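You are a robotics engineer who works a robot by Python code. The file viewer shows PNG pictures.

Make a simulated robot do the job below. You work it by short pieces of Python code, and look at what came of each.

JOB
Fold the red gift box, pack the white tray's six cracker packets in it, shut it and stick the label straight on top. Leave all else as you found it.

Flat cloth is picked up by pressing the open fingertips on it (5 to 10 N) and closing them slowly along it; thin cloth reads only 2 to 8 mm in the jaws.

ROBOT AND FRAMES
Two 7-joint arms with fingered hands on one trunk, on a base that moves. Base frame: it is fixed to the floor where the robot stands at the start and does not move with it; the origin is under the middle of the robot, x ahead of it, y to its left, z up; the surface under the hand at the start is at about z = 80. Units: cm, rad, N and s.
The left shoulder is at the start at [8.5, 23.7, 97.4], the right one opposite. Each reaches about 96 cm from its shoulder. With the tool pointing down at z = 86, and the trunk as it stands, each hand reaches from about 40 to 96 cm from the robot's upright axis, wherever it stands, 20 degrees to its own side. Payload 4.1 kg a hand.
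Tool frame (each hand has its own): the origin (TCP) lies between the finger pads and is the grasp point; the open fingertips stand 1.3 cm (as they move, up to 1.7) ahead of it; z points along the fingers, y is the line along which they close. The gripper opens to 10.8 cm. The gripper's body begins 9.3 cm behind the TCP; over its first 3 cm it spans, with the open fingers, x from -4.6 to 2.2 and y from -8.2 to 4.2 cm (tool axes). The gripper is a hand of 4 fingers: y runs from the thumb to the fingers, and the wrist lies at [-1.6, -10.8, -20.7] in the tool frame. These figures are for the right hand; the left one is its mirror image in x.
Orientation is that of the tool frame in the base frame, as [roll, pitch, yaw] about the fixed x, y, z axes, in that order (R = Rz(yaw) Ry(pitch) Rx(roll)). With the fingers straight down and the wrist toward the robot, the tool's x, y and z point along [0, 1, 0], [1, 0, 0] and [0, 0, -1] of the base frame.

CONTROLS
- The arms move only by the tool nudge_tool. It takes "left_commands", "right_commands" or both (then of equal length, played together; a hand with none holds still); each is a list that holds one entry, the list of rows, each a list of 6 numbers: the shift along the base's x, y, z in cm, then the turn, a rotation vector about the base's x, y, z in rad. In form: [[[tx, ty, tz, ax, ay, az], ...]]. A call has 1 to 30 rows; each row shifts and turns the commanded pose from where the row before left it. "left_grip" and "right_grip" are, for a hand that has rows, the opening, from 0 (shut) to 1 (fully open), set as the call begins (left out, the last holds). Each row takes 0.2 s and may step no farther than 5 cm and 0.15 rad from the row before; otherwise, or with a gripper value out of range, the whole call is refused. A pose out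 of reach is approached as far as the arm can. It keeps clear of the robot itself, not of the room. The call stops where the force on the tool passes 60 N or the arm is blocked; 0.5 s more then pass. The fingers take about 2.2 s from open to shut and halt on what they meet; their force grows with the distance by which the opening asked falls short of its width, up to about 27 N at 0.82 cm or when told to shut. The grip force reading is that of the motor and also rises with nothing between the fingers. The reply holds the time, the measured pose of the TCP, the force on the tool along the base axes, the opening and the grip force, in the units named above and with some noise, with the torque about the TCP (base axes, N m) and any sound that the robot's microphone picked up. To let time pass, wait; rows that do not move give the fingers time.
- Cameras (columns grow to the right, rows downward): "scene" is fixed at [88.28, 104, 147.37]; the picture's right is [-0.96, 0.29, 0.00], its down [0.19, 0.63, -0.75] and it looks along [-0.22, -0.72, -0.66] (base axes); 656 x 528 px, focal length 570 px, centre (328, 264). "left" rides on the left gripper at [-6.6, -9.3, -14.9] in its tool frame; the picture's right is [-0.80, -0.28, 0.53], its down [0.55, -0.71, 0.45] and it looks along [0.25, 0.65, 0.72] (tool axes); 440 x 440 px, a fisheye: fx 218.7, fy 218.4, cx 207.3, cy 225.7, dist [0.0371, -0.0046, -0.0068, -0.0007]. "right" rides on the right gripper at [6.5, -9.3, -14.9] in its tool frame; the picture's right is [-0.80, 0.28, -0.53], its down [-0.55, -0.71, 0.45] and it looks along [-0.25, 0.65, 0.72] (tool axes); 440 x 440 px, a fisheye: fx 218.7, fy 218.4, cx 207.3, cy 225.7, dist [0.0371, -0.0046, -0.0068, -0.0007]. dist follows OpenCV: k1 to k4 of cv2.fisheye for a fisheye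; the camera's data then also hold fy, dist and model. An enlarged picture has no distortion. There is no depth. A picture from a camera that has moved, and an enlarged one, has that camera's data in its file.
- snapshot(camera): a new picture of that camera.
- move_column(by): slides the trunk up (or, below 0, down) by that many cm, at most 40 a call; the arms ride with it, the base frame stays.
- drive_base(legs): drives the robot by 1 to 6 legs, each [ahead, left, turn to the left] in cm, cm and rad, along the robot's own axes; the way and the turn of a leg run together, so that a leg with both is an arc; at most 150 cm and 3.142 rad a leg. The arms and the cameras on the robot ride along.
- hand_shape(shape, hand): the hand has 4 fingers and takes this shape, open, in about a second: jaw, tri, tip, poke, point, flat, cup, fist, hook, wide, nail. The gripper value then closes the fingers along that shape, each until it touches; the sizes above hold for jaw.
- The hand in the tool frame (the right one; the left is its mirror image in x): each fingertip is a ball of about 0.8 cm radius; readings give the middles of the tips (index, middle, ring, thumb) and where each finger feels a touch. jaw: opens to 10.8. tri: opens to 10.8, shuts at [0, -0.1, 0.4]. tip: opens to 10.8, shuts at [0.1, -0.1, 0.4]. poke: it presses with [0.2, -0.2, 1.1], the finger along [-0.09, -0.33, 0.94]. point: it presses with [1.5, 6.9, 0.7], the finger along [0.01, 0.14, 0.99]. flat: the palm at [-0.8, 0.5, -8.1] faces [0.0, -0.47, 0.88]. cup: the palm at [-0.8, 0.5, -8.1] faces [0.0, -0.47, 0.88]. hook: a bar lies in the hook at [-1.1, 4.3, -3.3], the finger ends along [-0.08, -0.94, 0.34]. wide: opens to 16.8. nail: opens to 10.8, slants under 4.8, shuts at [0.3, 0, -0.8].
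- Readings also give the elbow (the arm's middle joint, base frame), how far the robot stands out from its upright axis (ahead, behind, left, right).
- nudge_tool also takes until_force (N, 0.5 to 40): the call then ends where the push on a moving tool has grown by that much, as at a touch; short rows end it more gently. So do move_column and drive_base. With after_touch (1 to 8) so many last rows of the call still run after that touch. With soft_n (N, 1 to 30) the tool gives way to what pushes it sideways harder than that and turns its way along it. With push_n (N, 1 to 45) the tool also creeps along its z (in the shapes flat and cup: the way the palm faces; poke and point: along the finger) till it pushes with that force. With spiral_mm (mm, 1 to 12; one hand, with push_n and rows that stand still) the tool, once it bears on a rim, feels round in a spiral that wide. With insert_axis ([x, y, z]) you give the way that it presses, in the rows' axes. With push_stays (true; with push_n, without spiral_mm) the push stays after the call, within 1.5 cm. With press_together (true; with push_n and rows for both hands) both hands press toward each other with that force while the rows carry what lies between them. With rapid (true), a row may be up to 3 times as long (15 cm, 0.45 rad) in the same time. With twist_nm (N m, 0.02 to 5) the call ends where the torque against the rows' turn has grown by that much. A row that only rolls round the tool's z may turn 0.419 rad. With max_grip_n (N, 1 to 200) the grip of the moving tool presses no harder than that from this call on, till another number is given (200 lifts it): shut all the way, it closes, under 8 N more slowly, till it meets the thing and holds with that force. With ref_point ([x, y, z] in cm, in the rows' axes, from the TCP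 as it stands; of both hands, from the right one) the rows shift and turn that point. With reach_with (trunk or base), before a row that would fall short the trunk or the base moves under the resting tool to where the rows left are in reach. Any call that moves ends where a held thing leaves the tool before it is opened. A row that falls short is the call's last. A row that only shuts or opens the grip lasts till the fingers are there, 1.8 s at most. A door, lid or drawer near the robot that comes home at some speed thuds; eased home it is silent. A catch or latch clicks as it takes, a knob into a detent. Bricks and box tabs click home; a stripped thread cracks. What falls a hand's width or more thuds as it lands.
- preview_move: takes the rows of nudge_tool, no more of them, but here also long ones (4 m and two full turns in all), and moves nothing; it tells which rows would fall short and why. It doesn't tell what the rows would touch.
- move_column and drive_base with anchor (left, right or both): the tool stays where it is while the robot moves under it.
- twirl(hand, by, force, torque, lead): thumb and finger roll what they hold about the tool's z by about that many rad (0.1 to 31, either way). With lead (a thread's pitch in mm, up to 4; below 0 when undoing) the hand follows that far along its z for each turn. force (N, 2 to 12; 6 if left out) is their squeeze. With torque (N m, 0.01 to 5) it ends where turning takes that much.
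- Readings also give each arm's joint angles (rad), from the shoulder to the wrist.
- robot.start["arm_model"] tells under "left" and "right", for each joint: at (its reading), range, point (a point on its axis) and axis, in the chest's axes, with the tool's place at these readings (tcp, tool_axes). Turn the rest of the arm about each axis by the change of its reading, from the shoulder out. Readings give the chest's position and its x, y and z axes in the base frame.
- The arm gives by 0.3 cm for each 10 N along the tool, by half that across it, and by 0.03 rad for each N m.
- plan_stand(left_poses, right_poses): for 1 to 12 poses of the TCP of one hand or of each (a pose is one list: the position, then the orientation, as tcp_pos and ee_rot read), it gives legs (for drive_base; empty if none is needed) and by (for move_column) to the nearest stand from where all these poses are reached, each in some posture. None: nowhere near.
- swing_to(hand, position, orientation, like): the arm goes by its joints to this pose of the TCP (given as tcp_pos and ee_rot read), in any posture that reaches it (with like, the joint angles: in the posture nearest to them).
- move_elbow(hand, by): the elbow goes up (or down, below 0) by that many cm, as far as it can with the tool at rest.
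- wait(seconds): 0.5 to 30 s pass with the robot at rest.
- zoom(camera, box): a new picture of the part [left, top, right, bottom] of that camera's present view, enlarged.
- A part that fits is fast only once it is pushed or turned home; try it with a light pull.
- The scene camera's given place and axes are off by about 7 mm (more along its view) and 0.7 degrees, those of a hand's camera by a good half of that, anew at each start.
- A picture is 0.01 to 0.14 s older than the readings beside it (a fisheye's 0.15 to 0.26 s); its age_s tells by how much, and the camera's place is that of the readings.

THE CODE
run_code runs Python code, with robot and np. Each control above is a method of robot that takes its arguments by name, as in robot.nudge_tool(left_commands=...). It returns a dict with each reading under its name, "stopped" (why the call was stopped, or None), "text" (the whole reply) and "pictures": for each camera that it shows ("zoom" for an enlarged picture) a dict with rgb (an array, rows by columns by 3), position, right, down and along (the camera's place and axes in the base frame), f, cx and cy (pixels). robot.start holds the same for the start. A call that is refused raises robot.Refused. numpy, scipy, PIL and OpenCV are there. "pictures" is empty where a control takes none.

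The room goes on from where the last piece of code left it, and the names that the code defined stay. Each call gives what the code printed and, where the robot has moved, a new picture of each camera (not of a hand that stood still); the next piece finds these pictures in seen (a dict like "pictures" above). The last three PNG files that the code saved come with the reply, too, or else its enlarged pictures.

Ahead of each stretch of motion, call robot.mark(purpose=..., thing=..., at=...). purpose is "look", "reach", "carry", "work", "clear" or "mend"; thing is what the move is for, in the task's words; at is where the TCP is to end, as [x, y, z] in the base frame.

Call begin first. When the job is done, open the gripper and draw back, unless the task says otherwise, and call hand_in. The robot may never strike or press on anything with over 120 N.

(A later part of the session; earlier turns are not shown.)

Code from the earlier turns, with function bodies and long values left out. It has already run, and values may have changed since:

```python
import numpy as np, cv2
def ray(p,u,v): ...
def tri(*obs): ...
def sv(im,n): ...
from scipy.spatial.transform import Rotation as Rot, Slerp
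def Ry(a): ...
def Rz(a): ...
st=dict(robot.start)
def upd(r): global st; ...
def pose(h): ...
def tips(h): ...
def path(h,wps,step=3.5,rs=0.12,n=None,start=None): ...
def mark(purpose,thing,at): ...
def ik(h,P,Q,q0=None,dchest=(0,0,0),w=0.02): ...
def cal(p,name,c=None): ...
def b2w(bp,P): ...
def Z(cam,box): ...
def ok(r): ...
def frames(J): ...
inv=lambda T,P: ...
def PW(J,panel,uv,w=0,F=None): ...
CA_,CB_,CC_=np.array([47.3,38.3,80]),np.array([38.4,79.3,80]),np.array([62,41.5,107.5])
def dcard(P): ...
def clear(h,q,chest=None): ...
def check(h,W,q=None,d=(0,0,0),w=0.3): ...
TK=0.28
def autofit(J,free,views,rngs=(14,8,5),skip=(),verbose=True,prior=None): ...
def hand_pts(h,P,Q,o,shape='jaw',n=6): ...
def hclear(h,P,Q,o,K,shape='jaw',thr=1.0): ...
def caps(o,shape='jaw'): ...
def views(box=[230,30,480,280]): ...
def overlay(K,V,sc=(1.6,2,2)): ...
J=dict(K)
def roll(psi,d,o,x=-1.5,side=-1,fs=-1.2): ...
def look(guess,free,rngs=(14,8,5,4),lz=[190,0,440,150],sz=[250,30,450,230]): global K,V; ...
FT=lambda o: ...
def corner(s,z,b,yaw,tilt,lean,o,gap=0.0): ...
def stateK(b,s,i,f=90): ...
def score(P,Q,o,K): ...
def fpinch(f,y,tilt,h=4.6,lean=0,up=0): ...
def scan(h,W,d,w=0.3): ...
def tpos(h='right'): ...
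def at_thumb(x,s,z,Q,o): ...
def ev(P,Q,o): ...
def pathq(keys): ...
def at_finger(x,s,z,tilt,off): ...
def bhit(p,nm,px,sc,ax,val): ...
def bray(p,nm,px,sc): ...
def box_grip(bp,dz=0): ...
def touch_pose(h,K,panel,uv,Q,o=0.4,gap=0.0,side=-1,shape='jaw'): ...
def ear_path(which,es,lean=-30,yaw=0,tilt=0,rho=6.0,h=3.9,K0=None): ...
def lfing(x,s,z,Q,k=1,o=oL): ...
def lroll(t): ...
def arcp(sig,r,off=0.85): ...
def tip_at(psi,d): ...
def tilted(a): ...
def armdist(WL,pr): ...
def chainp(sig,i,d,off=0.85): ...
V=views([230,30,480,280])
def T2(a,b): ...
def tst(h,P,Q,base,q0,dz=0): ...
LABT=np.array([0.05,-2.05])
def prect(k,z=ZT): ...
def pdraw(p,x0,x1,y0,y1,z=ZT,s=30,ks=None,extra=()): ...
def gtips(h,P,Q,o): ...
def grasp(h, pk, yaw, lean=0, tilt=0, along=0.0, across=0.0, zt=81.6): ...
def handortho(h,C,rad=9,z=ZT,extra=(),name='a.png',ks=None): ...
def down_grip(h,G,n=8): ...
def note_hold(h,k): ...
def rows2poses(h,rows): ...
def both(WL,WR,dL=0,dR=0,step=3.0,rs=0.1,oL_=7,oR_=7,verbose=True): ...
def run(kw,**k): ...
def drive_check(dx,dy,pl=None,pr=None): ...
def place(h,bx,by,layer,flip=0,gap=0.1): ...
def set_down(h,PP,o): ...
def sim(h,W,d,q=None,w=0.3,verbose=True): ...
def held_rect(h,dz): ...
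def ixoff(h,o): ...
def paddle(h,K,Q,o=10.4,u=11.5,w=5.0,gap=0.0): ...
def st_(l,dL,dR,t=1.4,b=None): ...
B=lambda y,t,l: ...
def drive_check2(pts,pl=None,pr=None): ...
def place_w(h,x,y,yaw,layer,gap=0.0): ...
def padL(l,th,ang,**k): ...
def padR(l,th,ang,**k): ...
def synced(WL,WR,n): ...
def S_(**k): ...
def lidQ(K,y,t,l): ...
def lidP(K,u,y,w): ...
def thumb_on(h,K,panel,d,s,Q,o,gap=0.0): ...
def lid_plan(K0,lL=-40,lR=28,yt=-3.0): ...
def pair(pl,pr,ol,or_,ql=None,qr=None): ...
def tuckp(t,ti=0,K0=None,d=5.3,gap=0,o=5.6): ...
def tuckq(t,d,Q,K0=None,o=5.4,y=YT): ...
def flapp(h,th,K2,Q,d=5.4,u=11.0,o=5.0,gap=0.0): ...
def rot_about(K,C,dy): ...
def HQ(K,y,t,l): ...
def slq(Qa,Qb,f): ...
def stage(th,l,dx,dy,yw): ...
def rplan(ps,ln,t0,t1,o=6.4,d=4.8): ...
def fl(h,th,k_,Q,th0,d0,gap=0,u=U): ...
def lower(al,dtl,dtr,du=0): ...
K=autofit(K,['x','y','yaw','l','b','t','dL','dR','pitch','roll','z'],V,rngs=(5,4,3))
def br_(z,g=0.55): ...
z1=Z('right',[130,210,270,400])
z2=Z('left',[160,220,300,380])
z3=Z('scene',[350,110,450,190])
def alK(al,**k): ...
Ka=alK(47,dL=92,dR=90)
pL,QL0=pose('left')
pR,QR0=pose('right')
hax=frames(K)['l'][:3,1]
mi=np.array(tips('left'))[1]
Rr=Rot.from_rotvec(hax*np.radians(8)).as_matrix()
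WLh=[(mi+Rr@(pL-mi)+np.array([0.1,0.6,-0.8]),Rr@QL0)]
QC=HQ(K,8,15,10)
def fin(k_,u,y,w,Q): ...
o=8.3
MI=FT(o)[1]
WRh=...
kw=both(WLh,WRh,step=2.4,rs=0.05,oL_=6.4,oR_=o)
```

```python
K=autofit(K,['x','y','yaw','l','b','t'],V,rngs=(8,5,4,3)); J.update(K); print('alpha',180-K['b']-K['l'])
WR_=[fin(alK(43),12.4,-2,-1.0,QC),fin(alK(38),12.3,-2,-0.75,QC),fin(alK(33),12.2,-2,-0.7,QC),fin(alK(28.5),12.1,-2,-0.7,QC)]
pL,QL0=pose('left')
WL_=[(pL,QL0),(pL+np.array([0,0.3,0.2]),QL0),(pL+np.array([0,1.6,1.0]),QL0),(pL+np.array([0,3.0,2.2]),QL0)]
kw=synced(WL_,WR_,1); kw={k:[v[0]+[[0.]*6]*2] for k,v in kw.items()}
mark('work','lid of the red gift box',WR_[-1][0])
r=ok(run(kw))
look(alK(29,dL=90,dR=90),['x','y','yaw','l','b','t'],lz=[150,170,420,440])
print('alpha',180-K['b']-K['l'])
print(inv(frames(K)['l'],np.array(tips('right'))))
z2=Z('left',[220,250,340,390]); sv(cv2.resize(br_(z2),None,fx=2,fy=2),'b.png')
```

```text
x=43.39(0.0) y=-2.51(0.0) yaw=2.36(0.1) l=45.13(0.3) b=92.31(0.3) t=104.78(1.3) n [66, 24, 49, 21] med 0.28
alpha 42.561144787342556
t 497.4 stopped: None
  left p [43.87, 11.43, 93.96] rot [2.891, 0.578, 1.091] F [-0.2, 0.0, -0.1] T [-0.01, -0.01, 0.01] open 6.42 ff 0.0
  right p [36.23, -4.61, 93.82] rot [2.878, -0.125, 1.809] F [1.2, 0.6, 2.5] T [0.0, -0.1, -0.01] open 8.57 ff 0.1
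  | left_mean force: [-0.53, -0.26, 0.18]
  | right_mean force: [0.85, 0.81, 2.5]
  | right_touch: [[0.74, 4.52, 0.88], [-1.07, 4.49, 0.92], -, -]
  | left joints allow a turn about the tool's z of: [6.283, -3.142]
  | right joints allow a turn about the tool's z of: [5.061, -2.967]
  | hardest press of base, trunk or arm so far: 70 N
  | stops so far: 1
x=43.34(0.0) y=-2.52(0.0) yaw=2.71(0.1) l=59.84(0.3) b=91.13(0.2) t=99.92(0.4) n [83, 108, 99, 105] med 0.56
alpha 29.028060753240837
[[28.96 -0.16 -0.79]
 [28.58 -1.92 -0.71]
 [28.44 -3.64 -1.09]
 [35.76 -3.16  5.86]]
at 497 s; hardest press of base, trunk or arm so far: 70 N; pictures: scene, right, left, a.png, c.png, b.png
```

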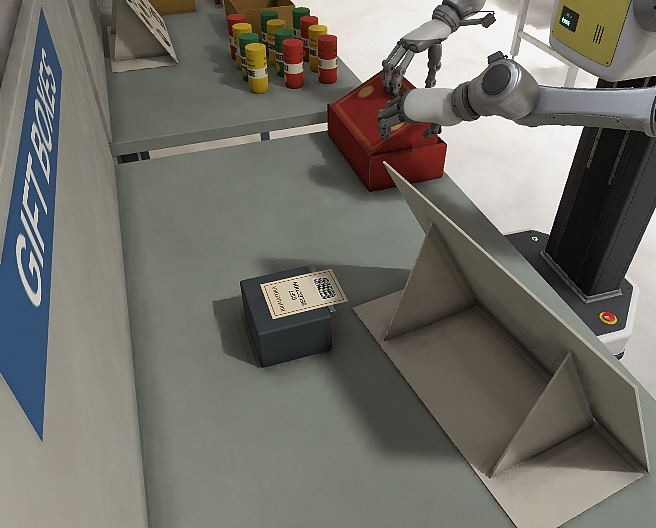

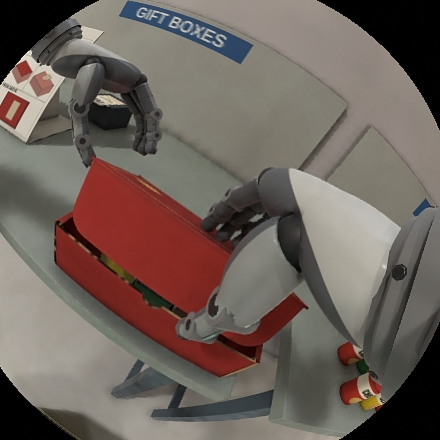

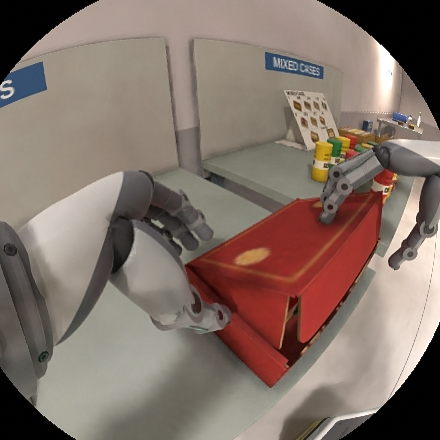

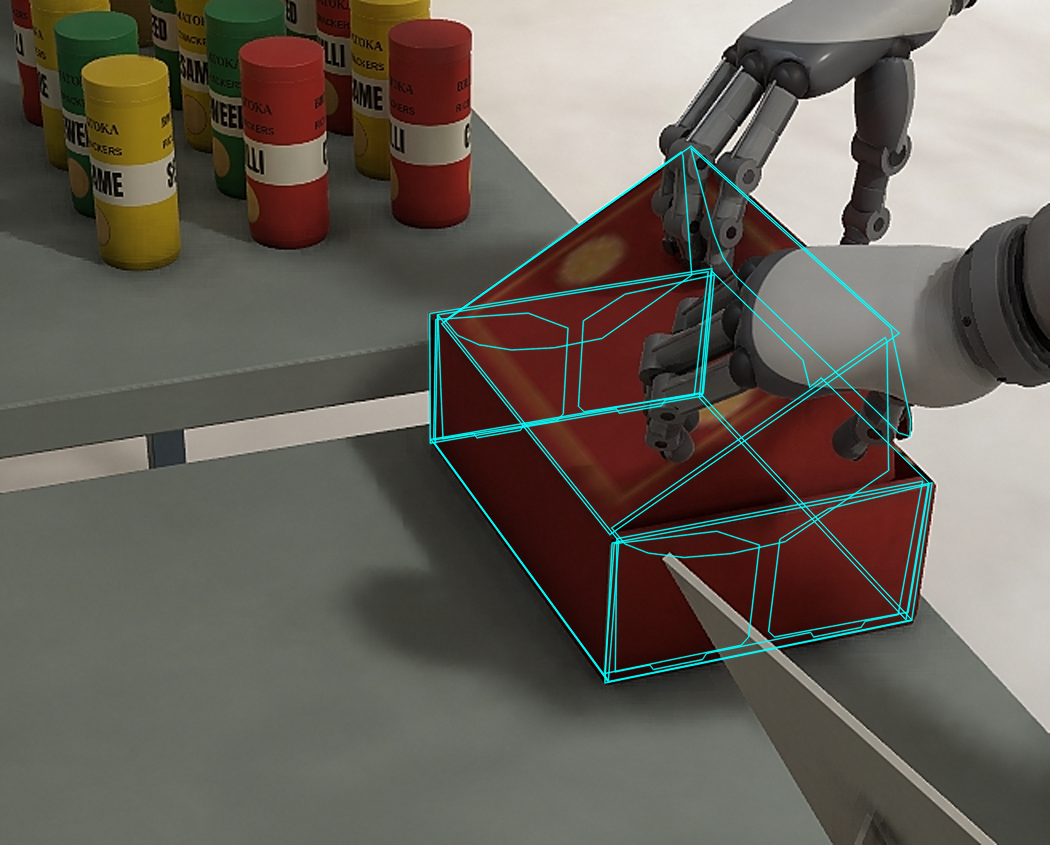

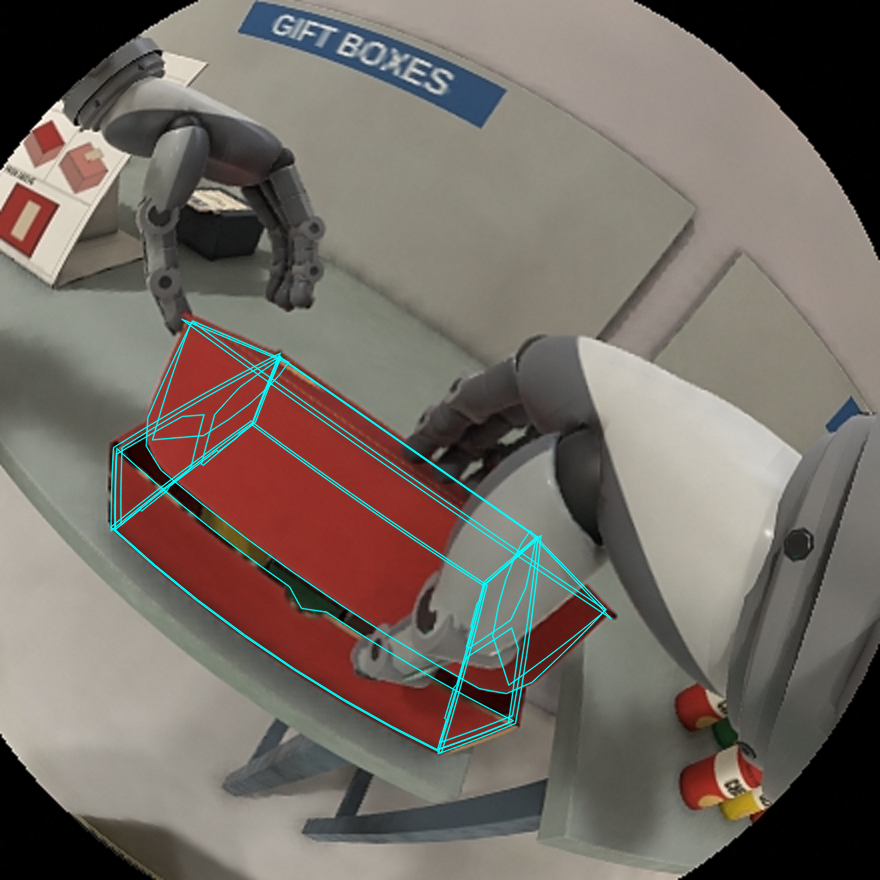

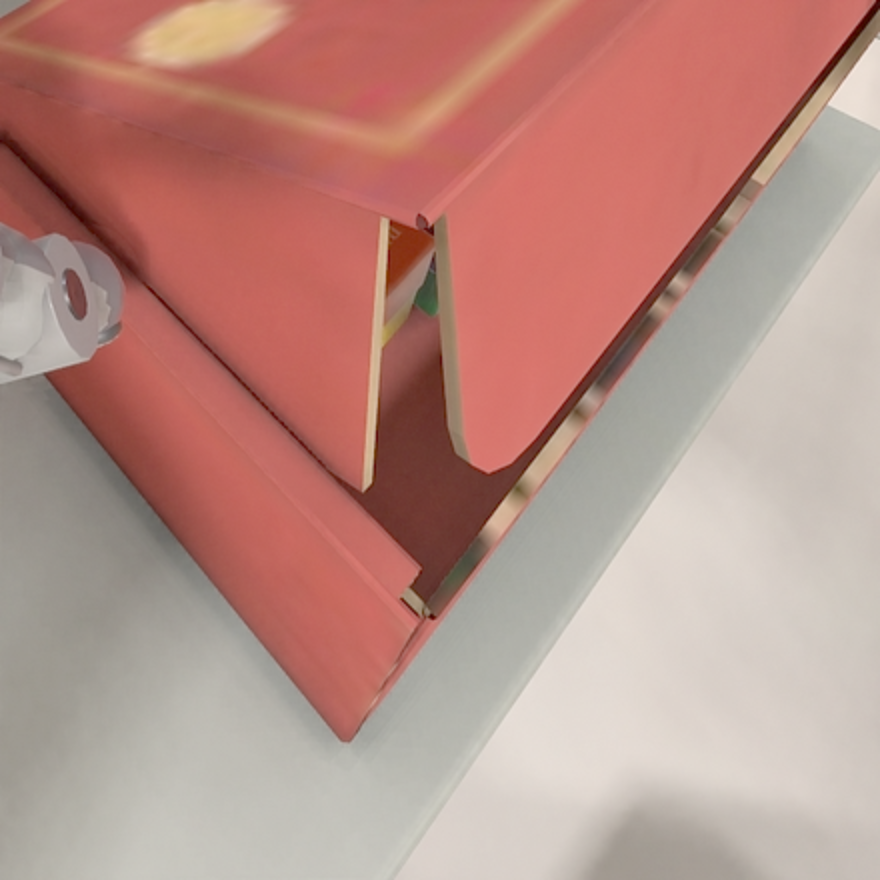

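```python
c2=cal(z2,'left'); Ff=frames(K)['floor']
print('cam in box frame',inv(Ff,np.array(c2['position'])[None]).round(2))
def ang(u,v):
    o_,d_=ray(c2,u/2,v/2); o2=inv(Ff,o_[None])[0]; d2=Ff[:3,:3].T@d_; return o2,d2
zt_=inv(Ff,PW(K,'t',[[40.1,0,-TK]]))[0]; print('model tip',zt_)
for nm,pts,z in (('tuck',[(520,455),(600,358),(700,235),(800,98),(860,22)],zt_[2]),('wall in',[(440,578),(520,478),(600,378),(760,180),(850,52)],7.9),('wall out',[(470,583),(560,460),(770,185),(870,50)],7.9)):
    print(nm,[(o2+d2*(z-o2[2])/d2[2]).round(2).tolist() for o2,d2 in (ang(*p) for p in pts)])
z4=Z('left',[280,300,340,360]); sv(cv2.resize(br_(z4),None,fx=2,fy=2),'a.png')
```

```text
cam in box frame [[-9.27 21.16 27.64]]
model tip [-8.58  0.    8.89]
tuck [[-8.36, 9.99, 8.89], [-8.43, 7.09, 8.89], [-8.52, 2.72, 8.89], [-8.47, -3.25, 8.89], [-8.51, -7.43, 8.89]]
wall in [[-8.47, 12.39, 7.9], [-8.52, 9.78, 7.9], [-8.58, 6.76, 7.9], [-8.76, -0.93, 7.9], [-8.69, -7.39, 7.9]]
wall out [[-8.84, 12.05, 7.9], [-8.84, 8.9, 7.9], [-8.97, -0.95, 7.9], [-9.01, -7.86, 7.9]]
at 497 s; hardest press of base, trunk or arm so far: 70 N; pictures: a.png
```

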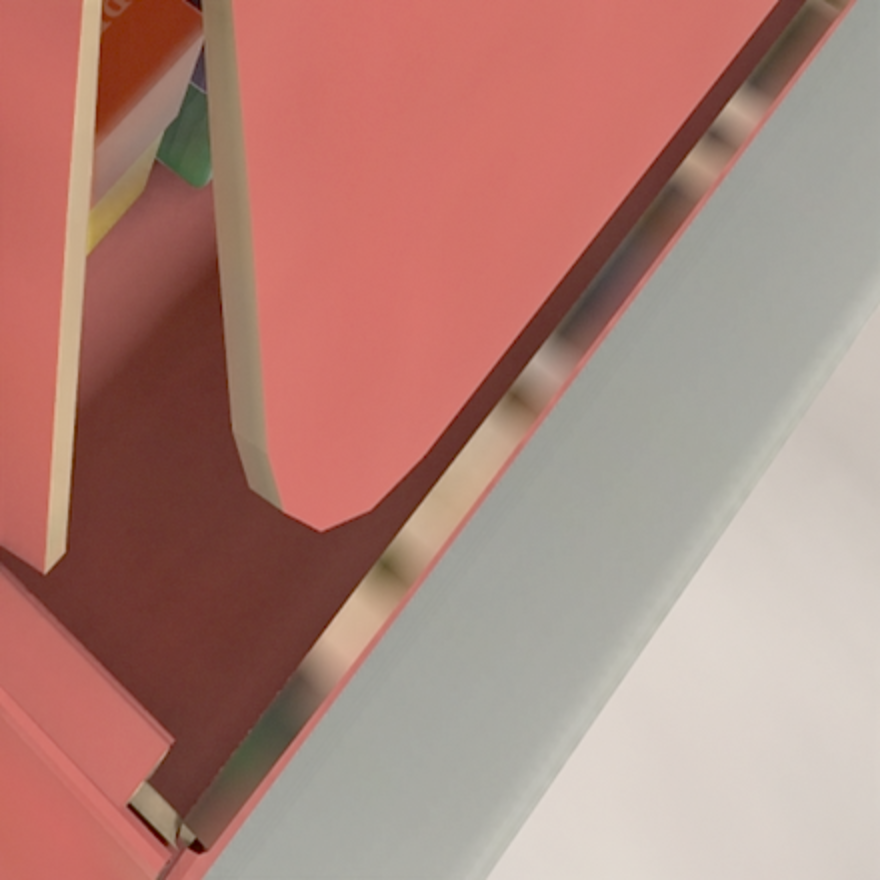

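```python
J.update(K)
WR_=[fin(alK(al),12.1-0.4*(29-al)/30,-2,-0.7,QC) for al in (26,22,17,11,6,2,-1)]
rows=[]; s=pose('right')
for w in WR_: rows+=path('right',[w],n=1,start=s); s=w
mark('work','lid of the red gift box',WR_[-1][0])
r=ok(run(dict(right_commands=[rows+[[0.]*6]*4])))
look(alK(0),['x','y','yaw','l','b'],lz=[150,170,420,440])
print('alpha',180-K['b']-K['l'])
print(inv(frames(K)['l'],np.array(tips('right'))),np.array(tips('right')))
z2=Z('left',[180,200,400,400]); sv(cv2.resize(br_(z2),None,fx=2,fy=2),'b.png')
```

```text
t 500.0 stopped: None
  left p [43.77, 11.51, 93.97] rot [2.891, 0.578, 1.091] F [0.0, -0.6, 0.4] T [0.03, 0.0, -0.01] open 6.42 ff 0.1
  right p [35.06, -4.79, 87.68] rot [2.868, -0.134, 1.799] F [-1.6, -0.8, 7.1] T [-0.04, -0.38, -0.02] open 8.51 ff 0.1
  | left_mean force: [-0.24, -0.08, -0.13]
  | right_mean force: [-0.98, -0.16, 6.79]
  | right_touch: [-, [-1.5, 5.02, 1.15], -, -]
  | right joints allow a turn about the tool's z of: [5.934, -2.967]
  | hardest press of base, trunk or arm so far: 70 N
  | stops so far: 1
x=43.38(0.0) y=-2.58(0.0) yaw=3.00(0.1) l=88.14(0.3) b=89.97(0.3) n [94, 95, 71, 92] med 0.61
alpha 1.8968755468573448
[[28.43 -0.27 -0.38]
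 [28.16 -1.99 -0.18]
 [27.89 -3.76 -0.39]
 [37.54 -3.09  2.54]] [[39.63 -3.04 88.64]
 [39.99 -4.74 88.43]
 [40.36 -6.5  88.62]
 [30.6  -6.34 86.02]]
at 500 s; hardest press of base, trunk or arm so far: 70 N; pictures: scene, right, a.png, c.png, b.png
```

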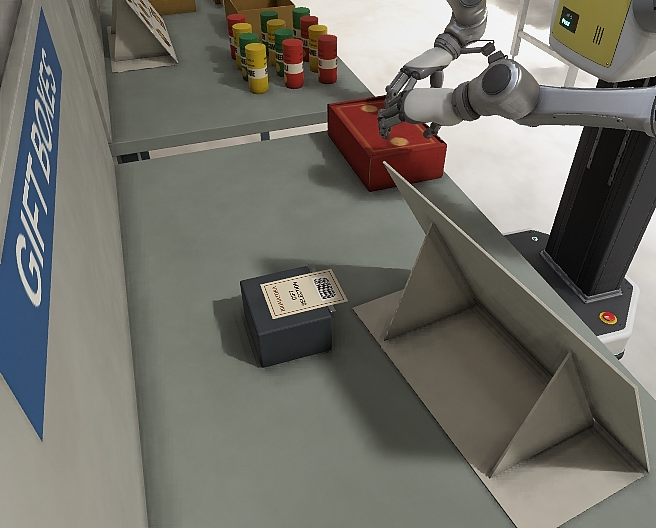

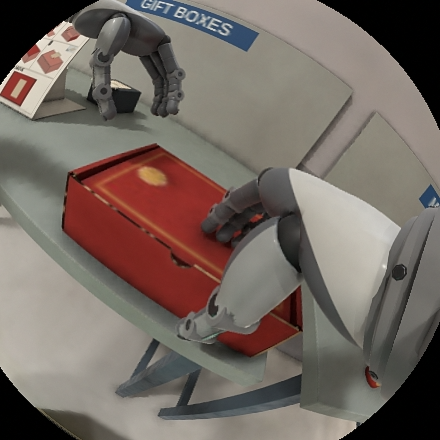

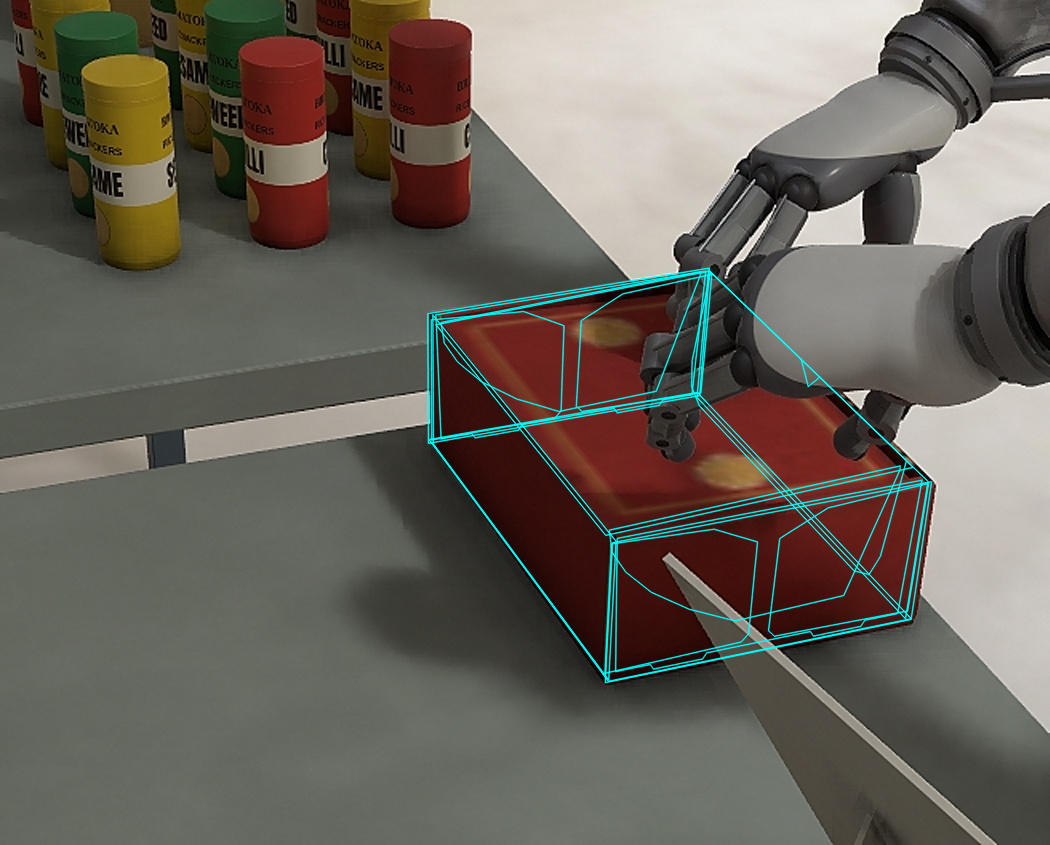

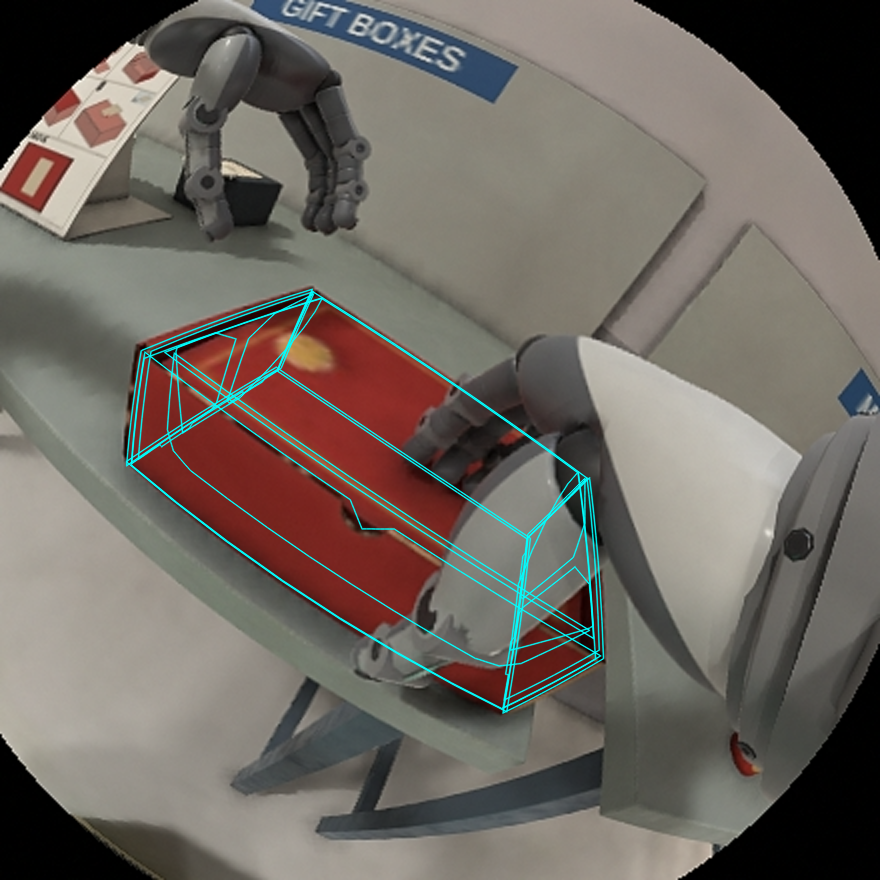

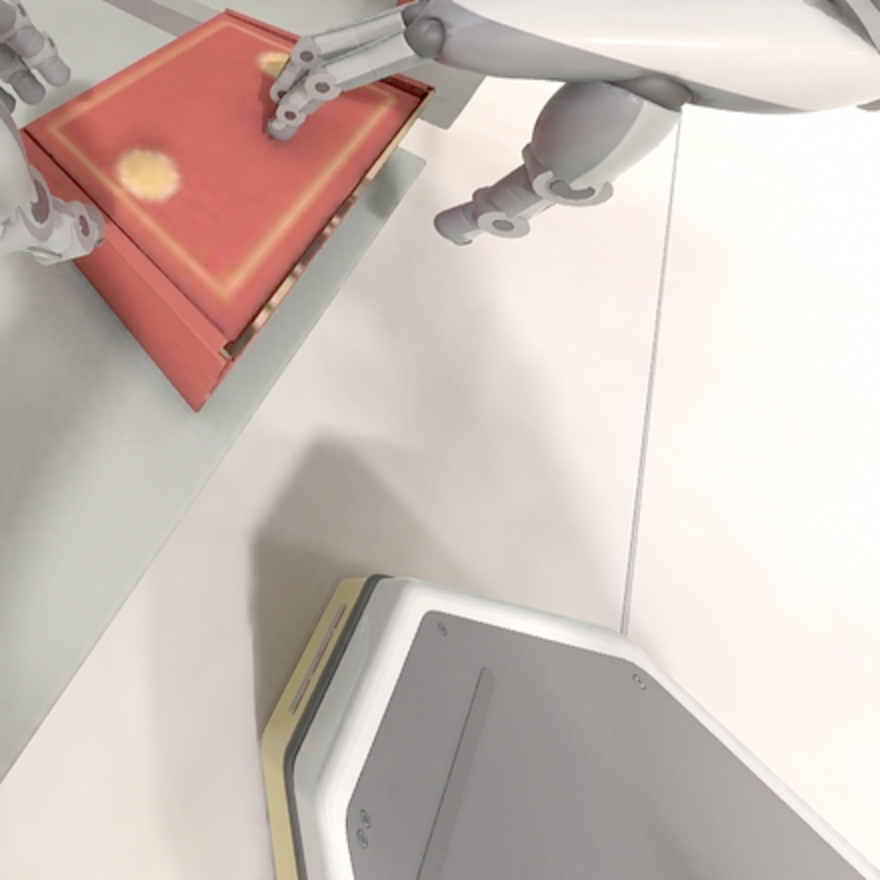

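```python
J.update(K)
zp0=Z('left',[215,250,335,370]); zq0=Z('right',[50,150,210,310])
pR,QR0=pose('right')
mark('clear','lid of the red gift box',pR+[0,0,3.5])
r=upd(robot.wait(seconds=2.0)); print(r['right_ft_force'])
rows=[[0,0,dz,0,0,0] for dz in (0.4,0.5,0.7,0.9,1.0)]
r=ok(run(dict(right_commands=[rows+[[0.]*6]*2])))
zp1=Z('left',[215,250,335,370]); zq1=Z('right',[50,150,210,330])
sv(np.hstack([cv2.resize(br_(z),None,fx=1.5,fy=1.5) for z in (zp0,zp1)]),'a.png'); sv(np.hstack([cv2.resize(br_(z),None,fx=1.5,fy=1.5) for z in (zq0,zq1)]),'b.png')
z3=Z('scene',[320,85,460,195]); sv(cv2.resize(br_(z3),None,fx=1.6,fy=1.6),'c.png')
```

```text
[-1.6, -0.8, 8.2]
t 503.4 stopped: None
  left p [43.79, 11.53, 93.96] rot [2.891, 0.578, 1.091] F [-0.2, -0.8, -1.4] T [0.01, -0.03, 0.0] open 6.42 ff 0.1
  right p [35.18, -4.66, 90.87] rot [2.882, -0.136, 1.799] F [-0.2, -0.5, 0.2] T [-0.03, -0.02, 0.02] open 8.52 ff 0.0
  | left_mean force: [-0.13, -0.32, -0.33]
  | right_mean force: [0.01, -0.55, 0.36]
  | right joints allow a turn about the tool's z of: [5.236, -2.967]
  | hardest press of base, trunk or arm so far: 70 N
  | stops so far: 1
at 503 s; hardest press of base, trunk or arm so far: 70 N; pictures: scene, right, a.png, b.png, c.png
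```

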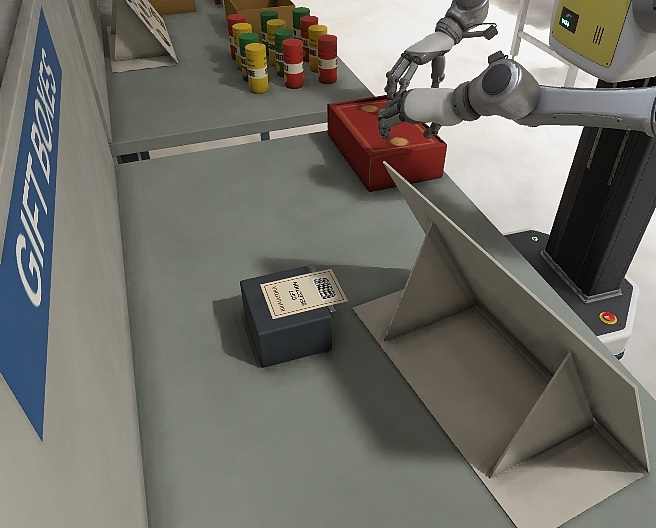

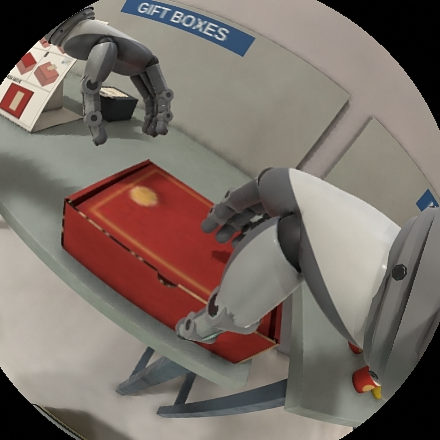

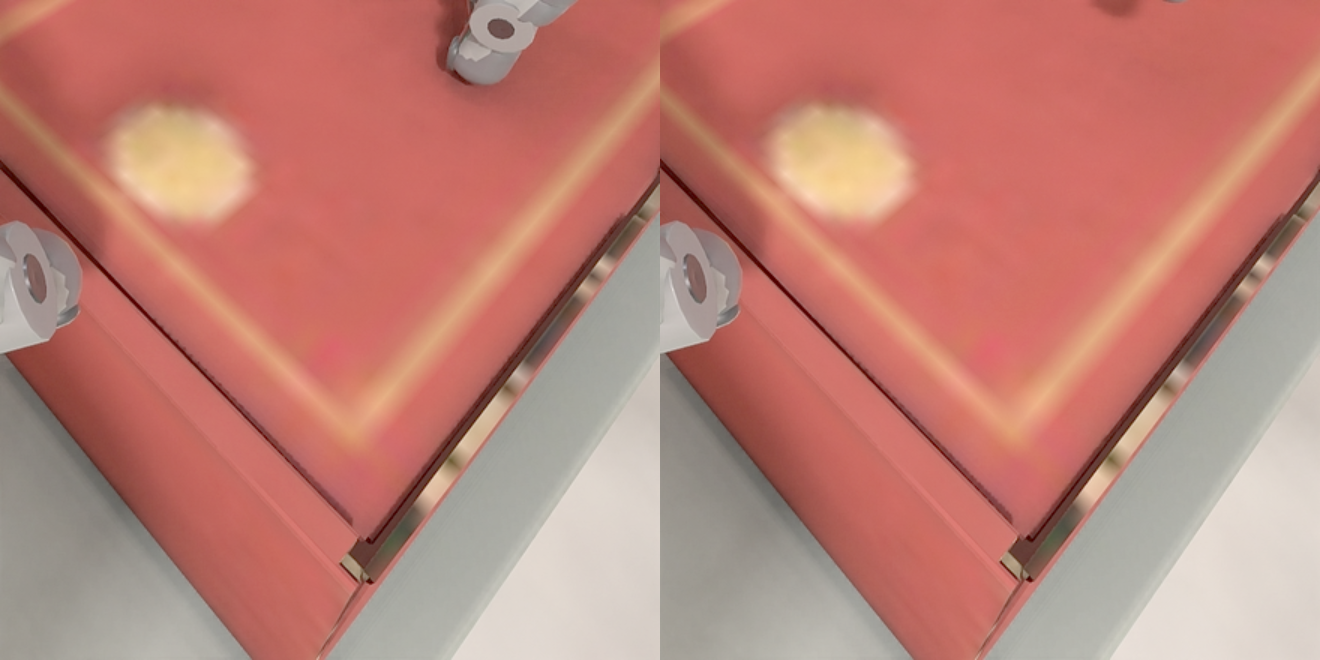

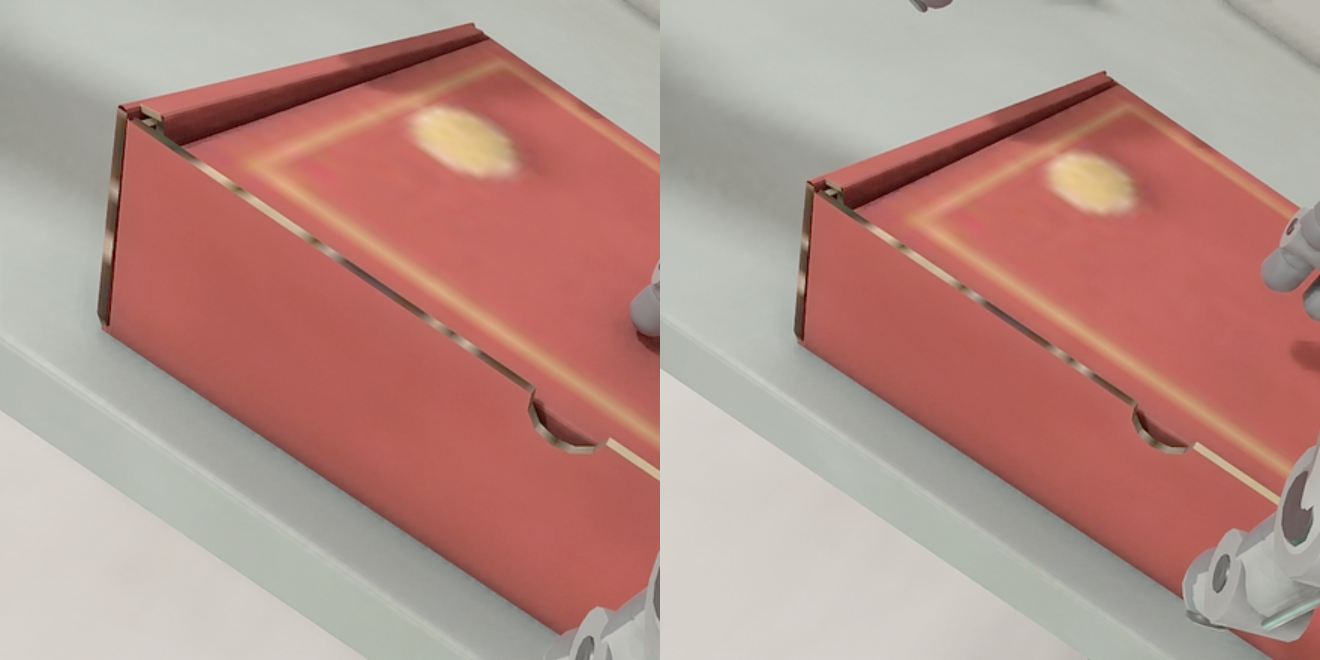

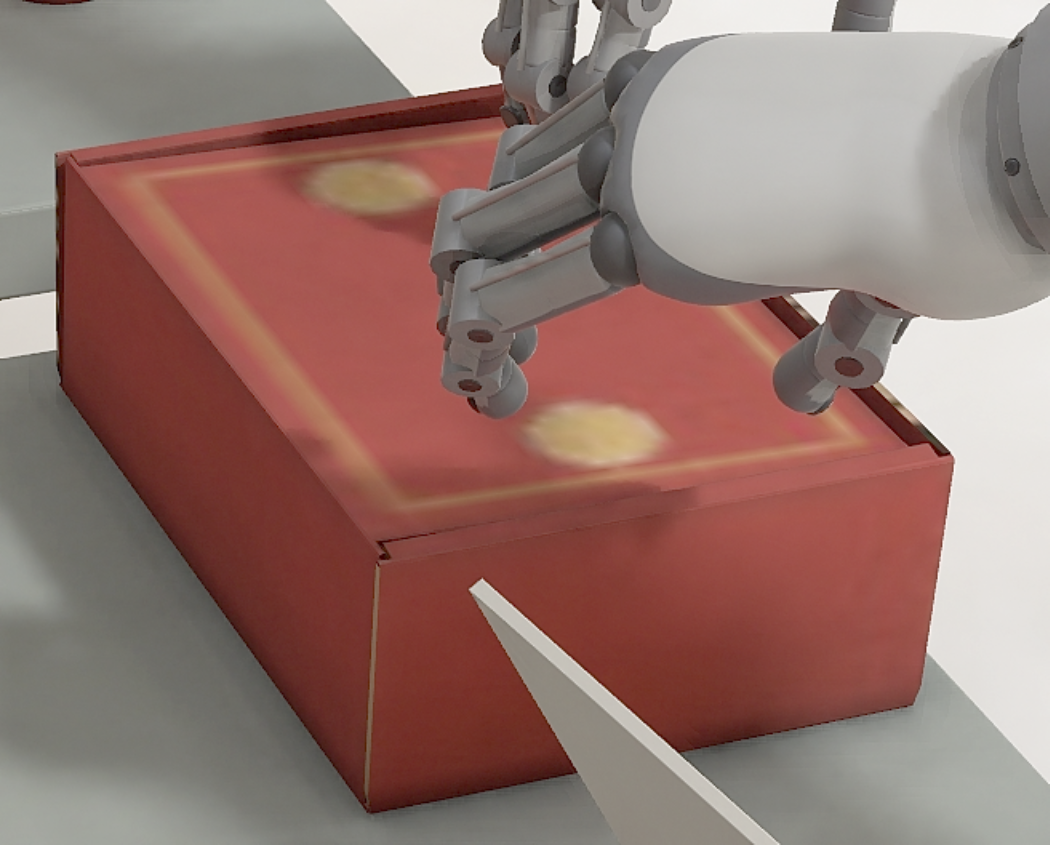

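```python
cL_=cal(zp1,'left'); cR_=cal(zq1,'right'); cS_=cal(z3,'scene')
print('gold FL',tri((cL_,(1015-660)/1.5,430/1.5),(cR_,(912-660)/1.5,218/1.5),(cS_,862/1.6,440/1.6)))
print('gold BL',tri((cR_,(1127-660)/1.5,108/1.5),(cS_,400/1.6,502/1.6)))
print('wall FL top',tri((cL_,(1015-660)/1.5,592/1.5),(cR_,(808-660)/1.5,182/1.5),(cS_,954/1.6,458/1.6)))
V=views([320,85,460,195]); V.append(('left',Z('left',[180,190,400,400])))
K=alK(-3); K=autofit(K,['x','y','yaw'],V,rngs=(6,4,3)); overlay(K,[V[0],V[3],V[2]],(1.6,1.6,2))
print(PW(K,'l',[[16.35,0,-TK],[32.85,0,-TK],[24.6,0,-TK]]))
print({k:(np.round(v[0],1).tolist(),np.round(v[1],1).tolist(),v[2]) for k,v in caps(2,'jaw').items()})
print(st['text'] if 'text' in st else '')
```

```text
gold FL (array([35.8 ,  7.95, 87.68]), [0.24, 0.15, 0.1])
gold BL (array([49.59,  8.37, 88.06]), [0.12, 0.12])
wall FL top (array([34.16, 10.37, 88.08]), [0.13, 0.1, 0.03])
x=43.29(0.0) y=-2.50(0.0) yaw=2.58(0.1) n [56, 40, 45, 44] med 0.35
[[51.68 -2.12 88.13]
 [35.32 -2.85 87.27]
 [43.5  -2.49 87.7 ]]
{'ix1': ([1.2, 3.1, -8.9], [1.0, 5.5, -3.9], 1.0), 'ix2': ([1.0, 5.5, -3.9], [0.9, 3.2, -1.2], 0.85), 'ix3': ([0.9, 3.2, -1.2], [0.9, 1.8, 0.6], 0.8), 'mi1': ([-1.2, 3.1, -8.9], [-1.1, 5.5, -3.9], 1.0), 'mi2': ([-1.1, 5.5, -3.9], [-1.0, 3.2, -1.2], 0.85), 'mi3': ([-1.0, 3.2, -1.2], [-1.0, 1.8, 0.6], 0.8), 'ri1': ([-3.7, 3.1, -8.9], [-3.2, 5.5, -3.9], 1.0), 'ri2': ([-3.2, 5.5, -3.9], [-2.8, 3.2, -1.7], 0.85), 'ri3': ([-2.8, 3.2, -1.7], [-2.8, 1.8, 0.1], 0.8), 'th2': ([0.0, -2.6, -2.5], [-0.0, -1.8, 0.4], 0.82), 'th1': ([0.3, -3.6, -6.0], [0.0, -2.6, -2.5], 0.95), 'th0': ([0.2, -4.0, -10.5], [0.3, -3.6, -6.0], 1.5), 'pa1': ([0.6, 2.6, -9.6], [0.0, -6.5, -13.8], 1.8), 'pa2': ([-3.2, 2.6, -9.6], [-2.8, -6.5, -13.8], 1.8), 'wr': ([-1.6, -7.5, -15.5],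 [-1.6, -10.8, -20.7], 3.8), 'cam': ([6.5, -9.3, -14.9], [7.0, -10.4, -16.2], 2.2)}
time: 503.4
left_tcp_pos: [43.79, 11.53, 93.96]
left_ee_rot: [2.891, 0.578, 1.091]
left_ft_force: [-0.2, -0.8, -1.4]
left_mean force: [-0.13, -0.32, -0.33]
left_wrist_torque: [0.01, -0.03, 0.0]
left_opening: 6.42
left_finger_force: 0.1
left_shape: jaw
left_fingertips: [[-0.93, 4.01, 0.4], [0.99, 3.89, 0.52], [2.74, 3.97, -0.03], [0.37, -4.03, 0.38]]
left_joint angles: [1.018, 1.332, -1.33, 2.215, 0.648, -0.337, 1.48]
left_elbow: [13.34, 54.36, 114.42]
right_tcp_pos: [35.18, -4.66, 90.87]
right_ee_rot: [2.882, -0.136, 1.799]
right_ft_force: [-0.2, -0.5, 0.2]
right_mean force: [0.01, -0.55, 0.36]
right_wrist_torque: [-0.03, -0.02, 0.02]
right_opening: 8.52
right_finger_force: 0.0
right_shape: jaw
right_fingertips: [[0.79, 4.9, 0.48], [-1.04, 4.95, 0.5], [-2.71, 4.95, 0.02], [-0.72, -4.95, 0.25]]
right_joint angles: [1.799, 0.759, -1.773, 2.349, -2.571, 1.265, -0.998]
right_elbow: [28.99, -36.99, 128.67]
right joints allow a turn about the tool's z of: [5.236, -2.967]
trunk travel left (down, up): [-65.6, 28.4]
robot x, y, heading: [-14.72, -2.31, -0.008]
stands out: [66.5, 28.9, 64.4, 42.3]
chest position: [-14.54, -2.24, 114.6]
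chest axes: [[1.0, -0.0048, -0.0038], [0.0048, 1.0, -0.0011], [0.0038, 0.0011, 1.0]]
hardest press of base, trunk or arm so far: 70 N
stops so far: 1
at 503 s; hardest press of base, trunk or arm so far: 70 N; pictures: a.png, b.png, c.png
```

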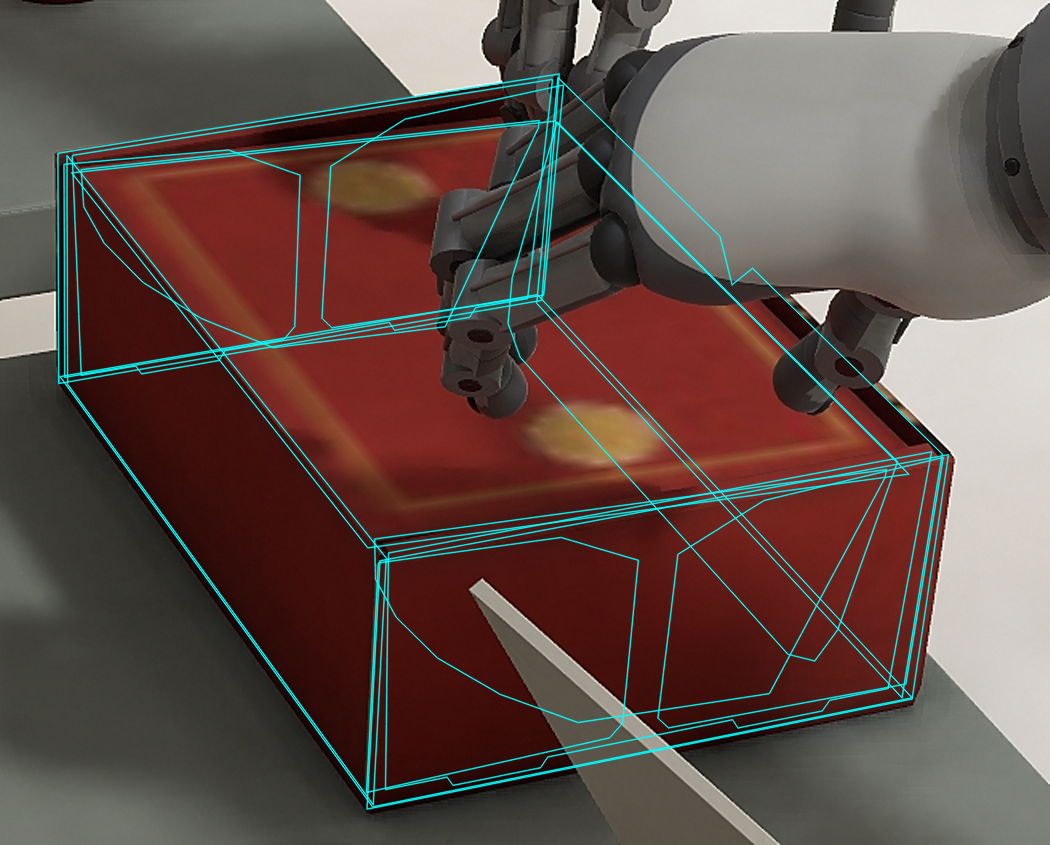

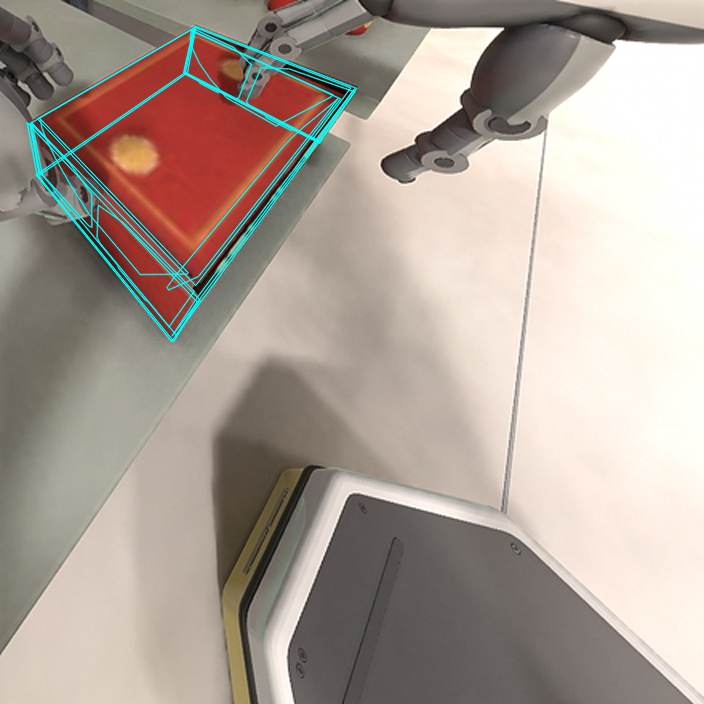

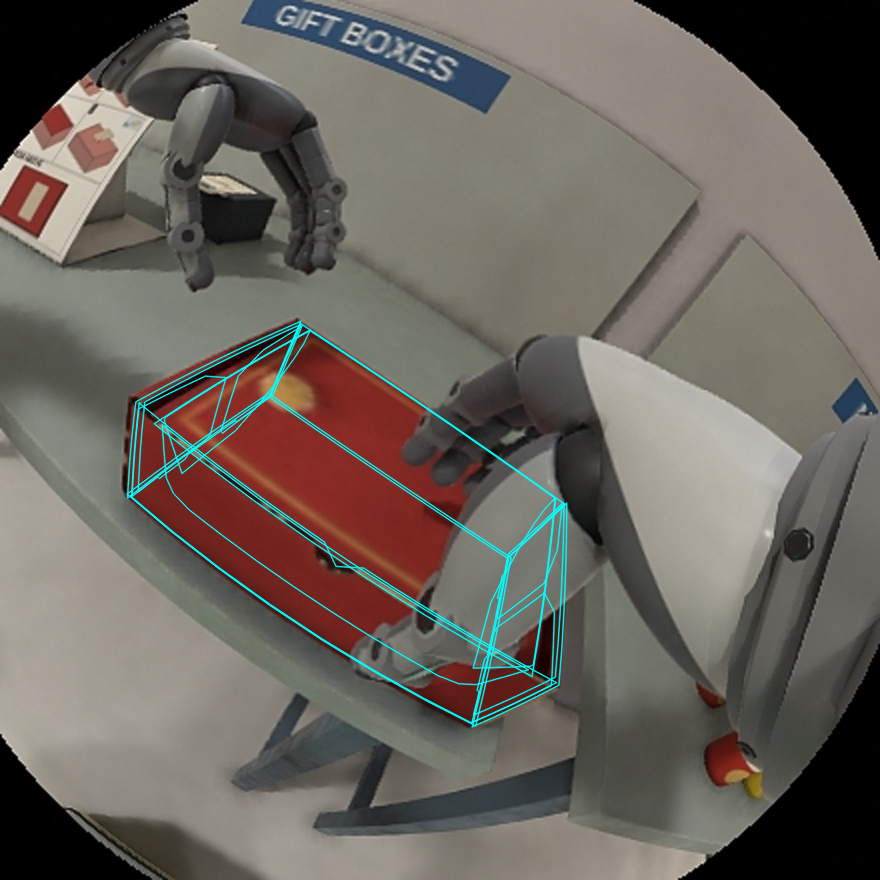

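```python
J.update(K); J['l']=180+1.7-J['b']; K=dict(J); BP=np.array([J['x'],J['y'],J['yaw']])
print(CA_,CB_,CC_)
def PU(psi,pitch=0,yaw=0):
    z=np.array([np.cos(np.radians(psi)),np.sin(np.radians(psi)),0]); y=np.array([0,0,-1.]); x=np.cross(y,z)
    return Rz(yaw)@Ry(pitch)@np.stack([x,y,z],1)
LC=np.array([73.9,44.05,87.65]); LYAW=1.6; LL=11.35; LW=7.55
def lab_grip(psi,ixx=-4.2,ixy=-2.6):
    Q=PU(psi); return np.array([ixx,ixy,0])-Q@np.array([0.9,0,0.4]),Q      # TCP in label frame
def hand_for_label(C,Rl,g): return (C+Rl@g[0],Rl@g[1])
def lab_hinged(Cflat,Rflat,th,up=0):
    far=Cflat+Rflat@[LL/2,0,0]; Rl=Rflat@Ry(th); return far-Rl@[LL/2,0,0]+[0,0,up],Rl
TC=np.r_[b2w(BP,np.array([[LABT[0],LABT[1]]]))[0][:2],87.87] if True else None
RT=Rz(BP[2])@Ry(-1.7); print(TC)
def card_hand(P,Q,o):
    X,r,nm=hand_pts('right',P,Q,o); d=dcard(X)-r; return round(float(d.min()),1),str(nm[d.argmin()])
for psi in (30,35,40,45,50):
    g=lab_grip(psi); out=[]
    poses=[hand_for_label(*lab_hinged(LC,Rz(LYAW),th),g) for th in (0,25)]
    print('psi',psi,'TCP',poses[0][0].round(1),'mid x',(g[0]+g[1]@[-1,0,0.4]).round(2),[card_hand(*p,2) for p in poses])
    for d in ((5,20,0),(5,26,0),(10,20,0),(10,14,0),(14,10,0)):
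        ch=(np.array(st['chest position'])+np.array(d),np.array(st['chest axes']).T)
        q=np.array([1.2,0.6,-1.2,1.2,-0.3,0.2,0]); res=[]
        for P,Q in poses+[hand_for_label(*lab_hinged(TC,RT,27),g)]:
            q,e,pts=ik('right',P,Q,q0=q,dchest=d,w=0.1); c=clear('right',q,ch); res.append((round(e,1),c['card'],c['table'],q.round(1).tolist()))
        print('  ',d,res)
```

```text
[47.3 38.3 80. ] [38.4 79.3 80. ] [ 62.   41.5 107.5]
Traceback (most recent call last):
  File "code248", line 13, in <module>
    TC=np.r_[b2w(BP,np.array([[LABT[0],LABT[1]]]))[0][:2],87.87] if True else None
             ~~~^^^^^^^^^^^^^^^^^^^^^^^^^^^^^^^^^^
  File "code21", line 13, in b2w
    P=np.atleast_2d(np.array(P,float)); return P@Rz(bp[2]).T+[bp[0],bp[1],80.3]
                                               ~^~~~~~~~~~~~
ValueError: matmul: Input operand 1 has a mismatch in its core dimension 0, with gufunc signature (n?,k),(k,m?)->(n?,m?) (size 3 is different from 2)
at 503 s; hardest press of base, trunk or arm so far: 70 N; pictures: none, as the robot has not moved
```

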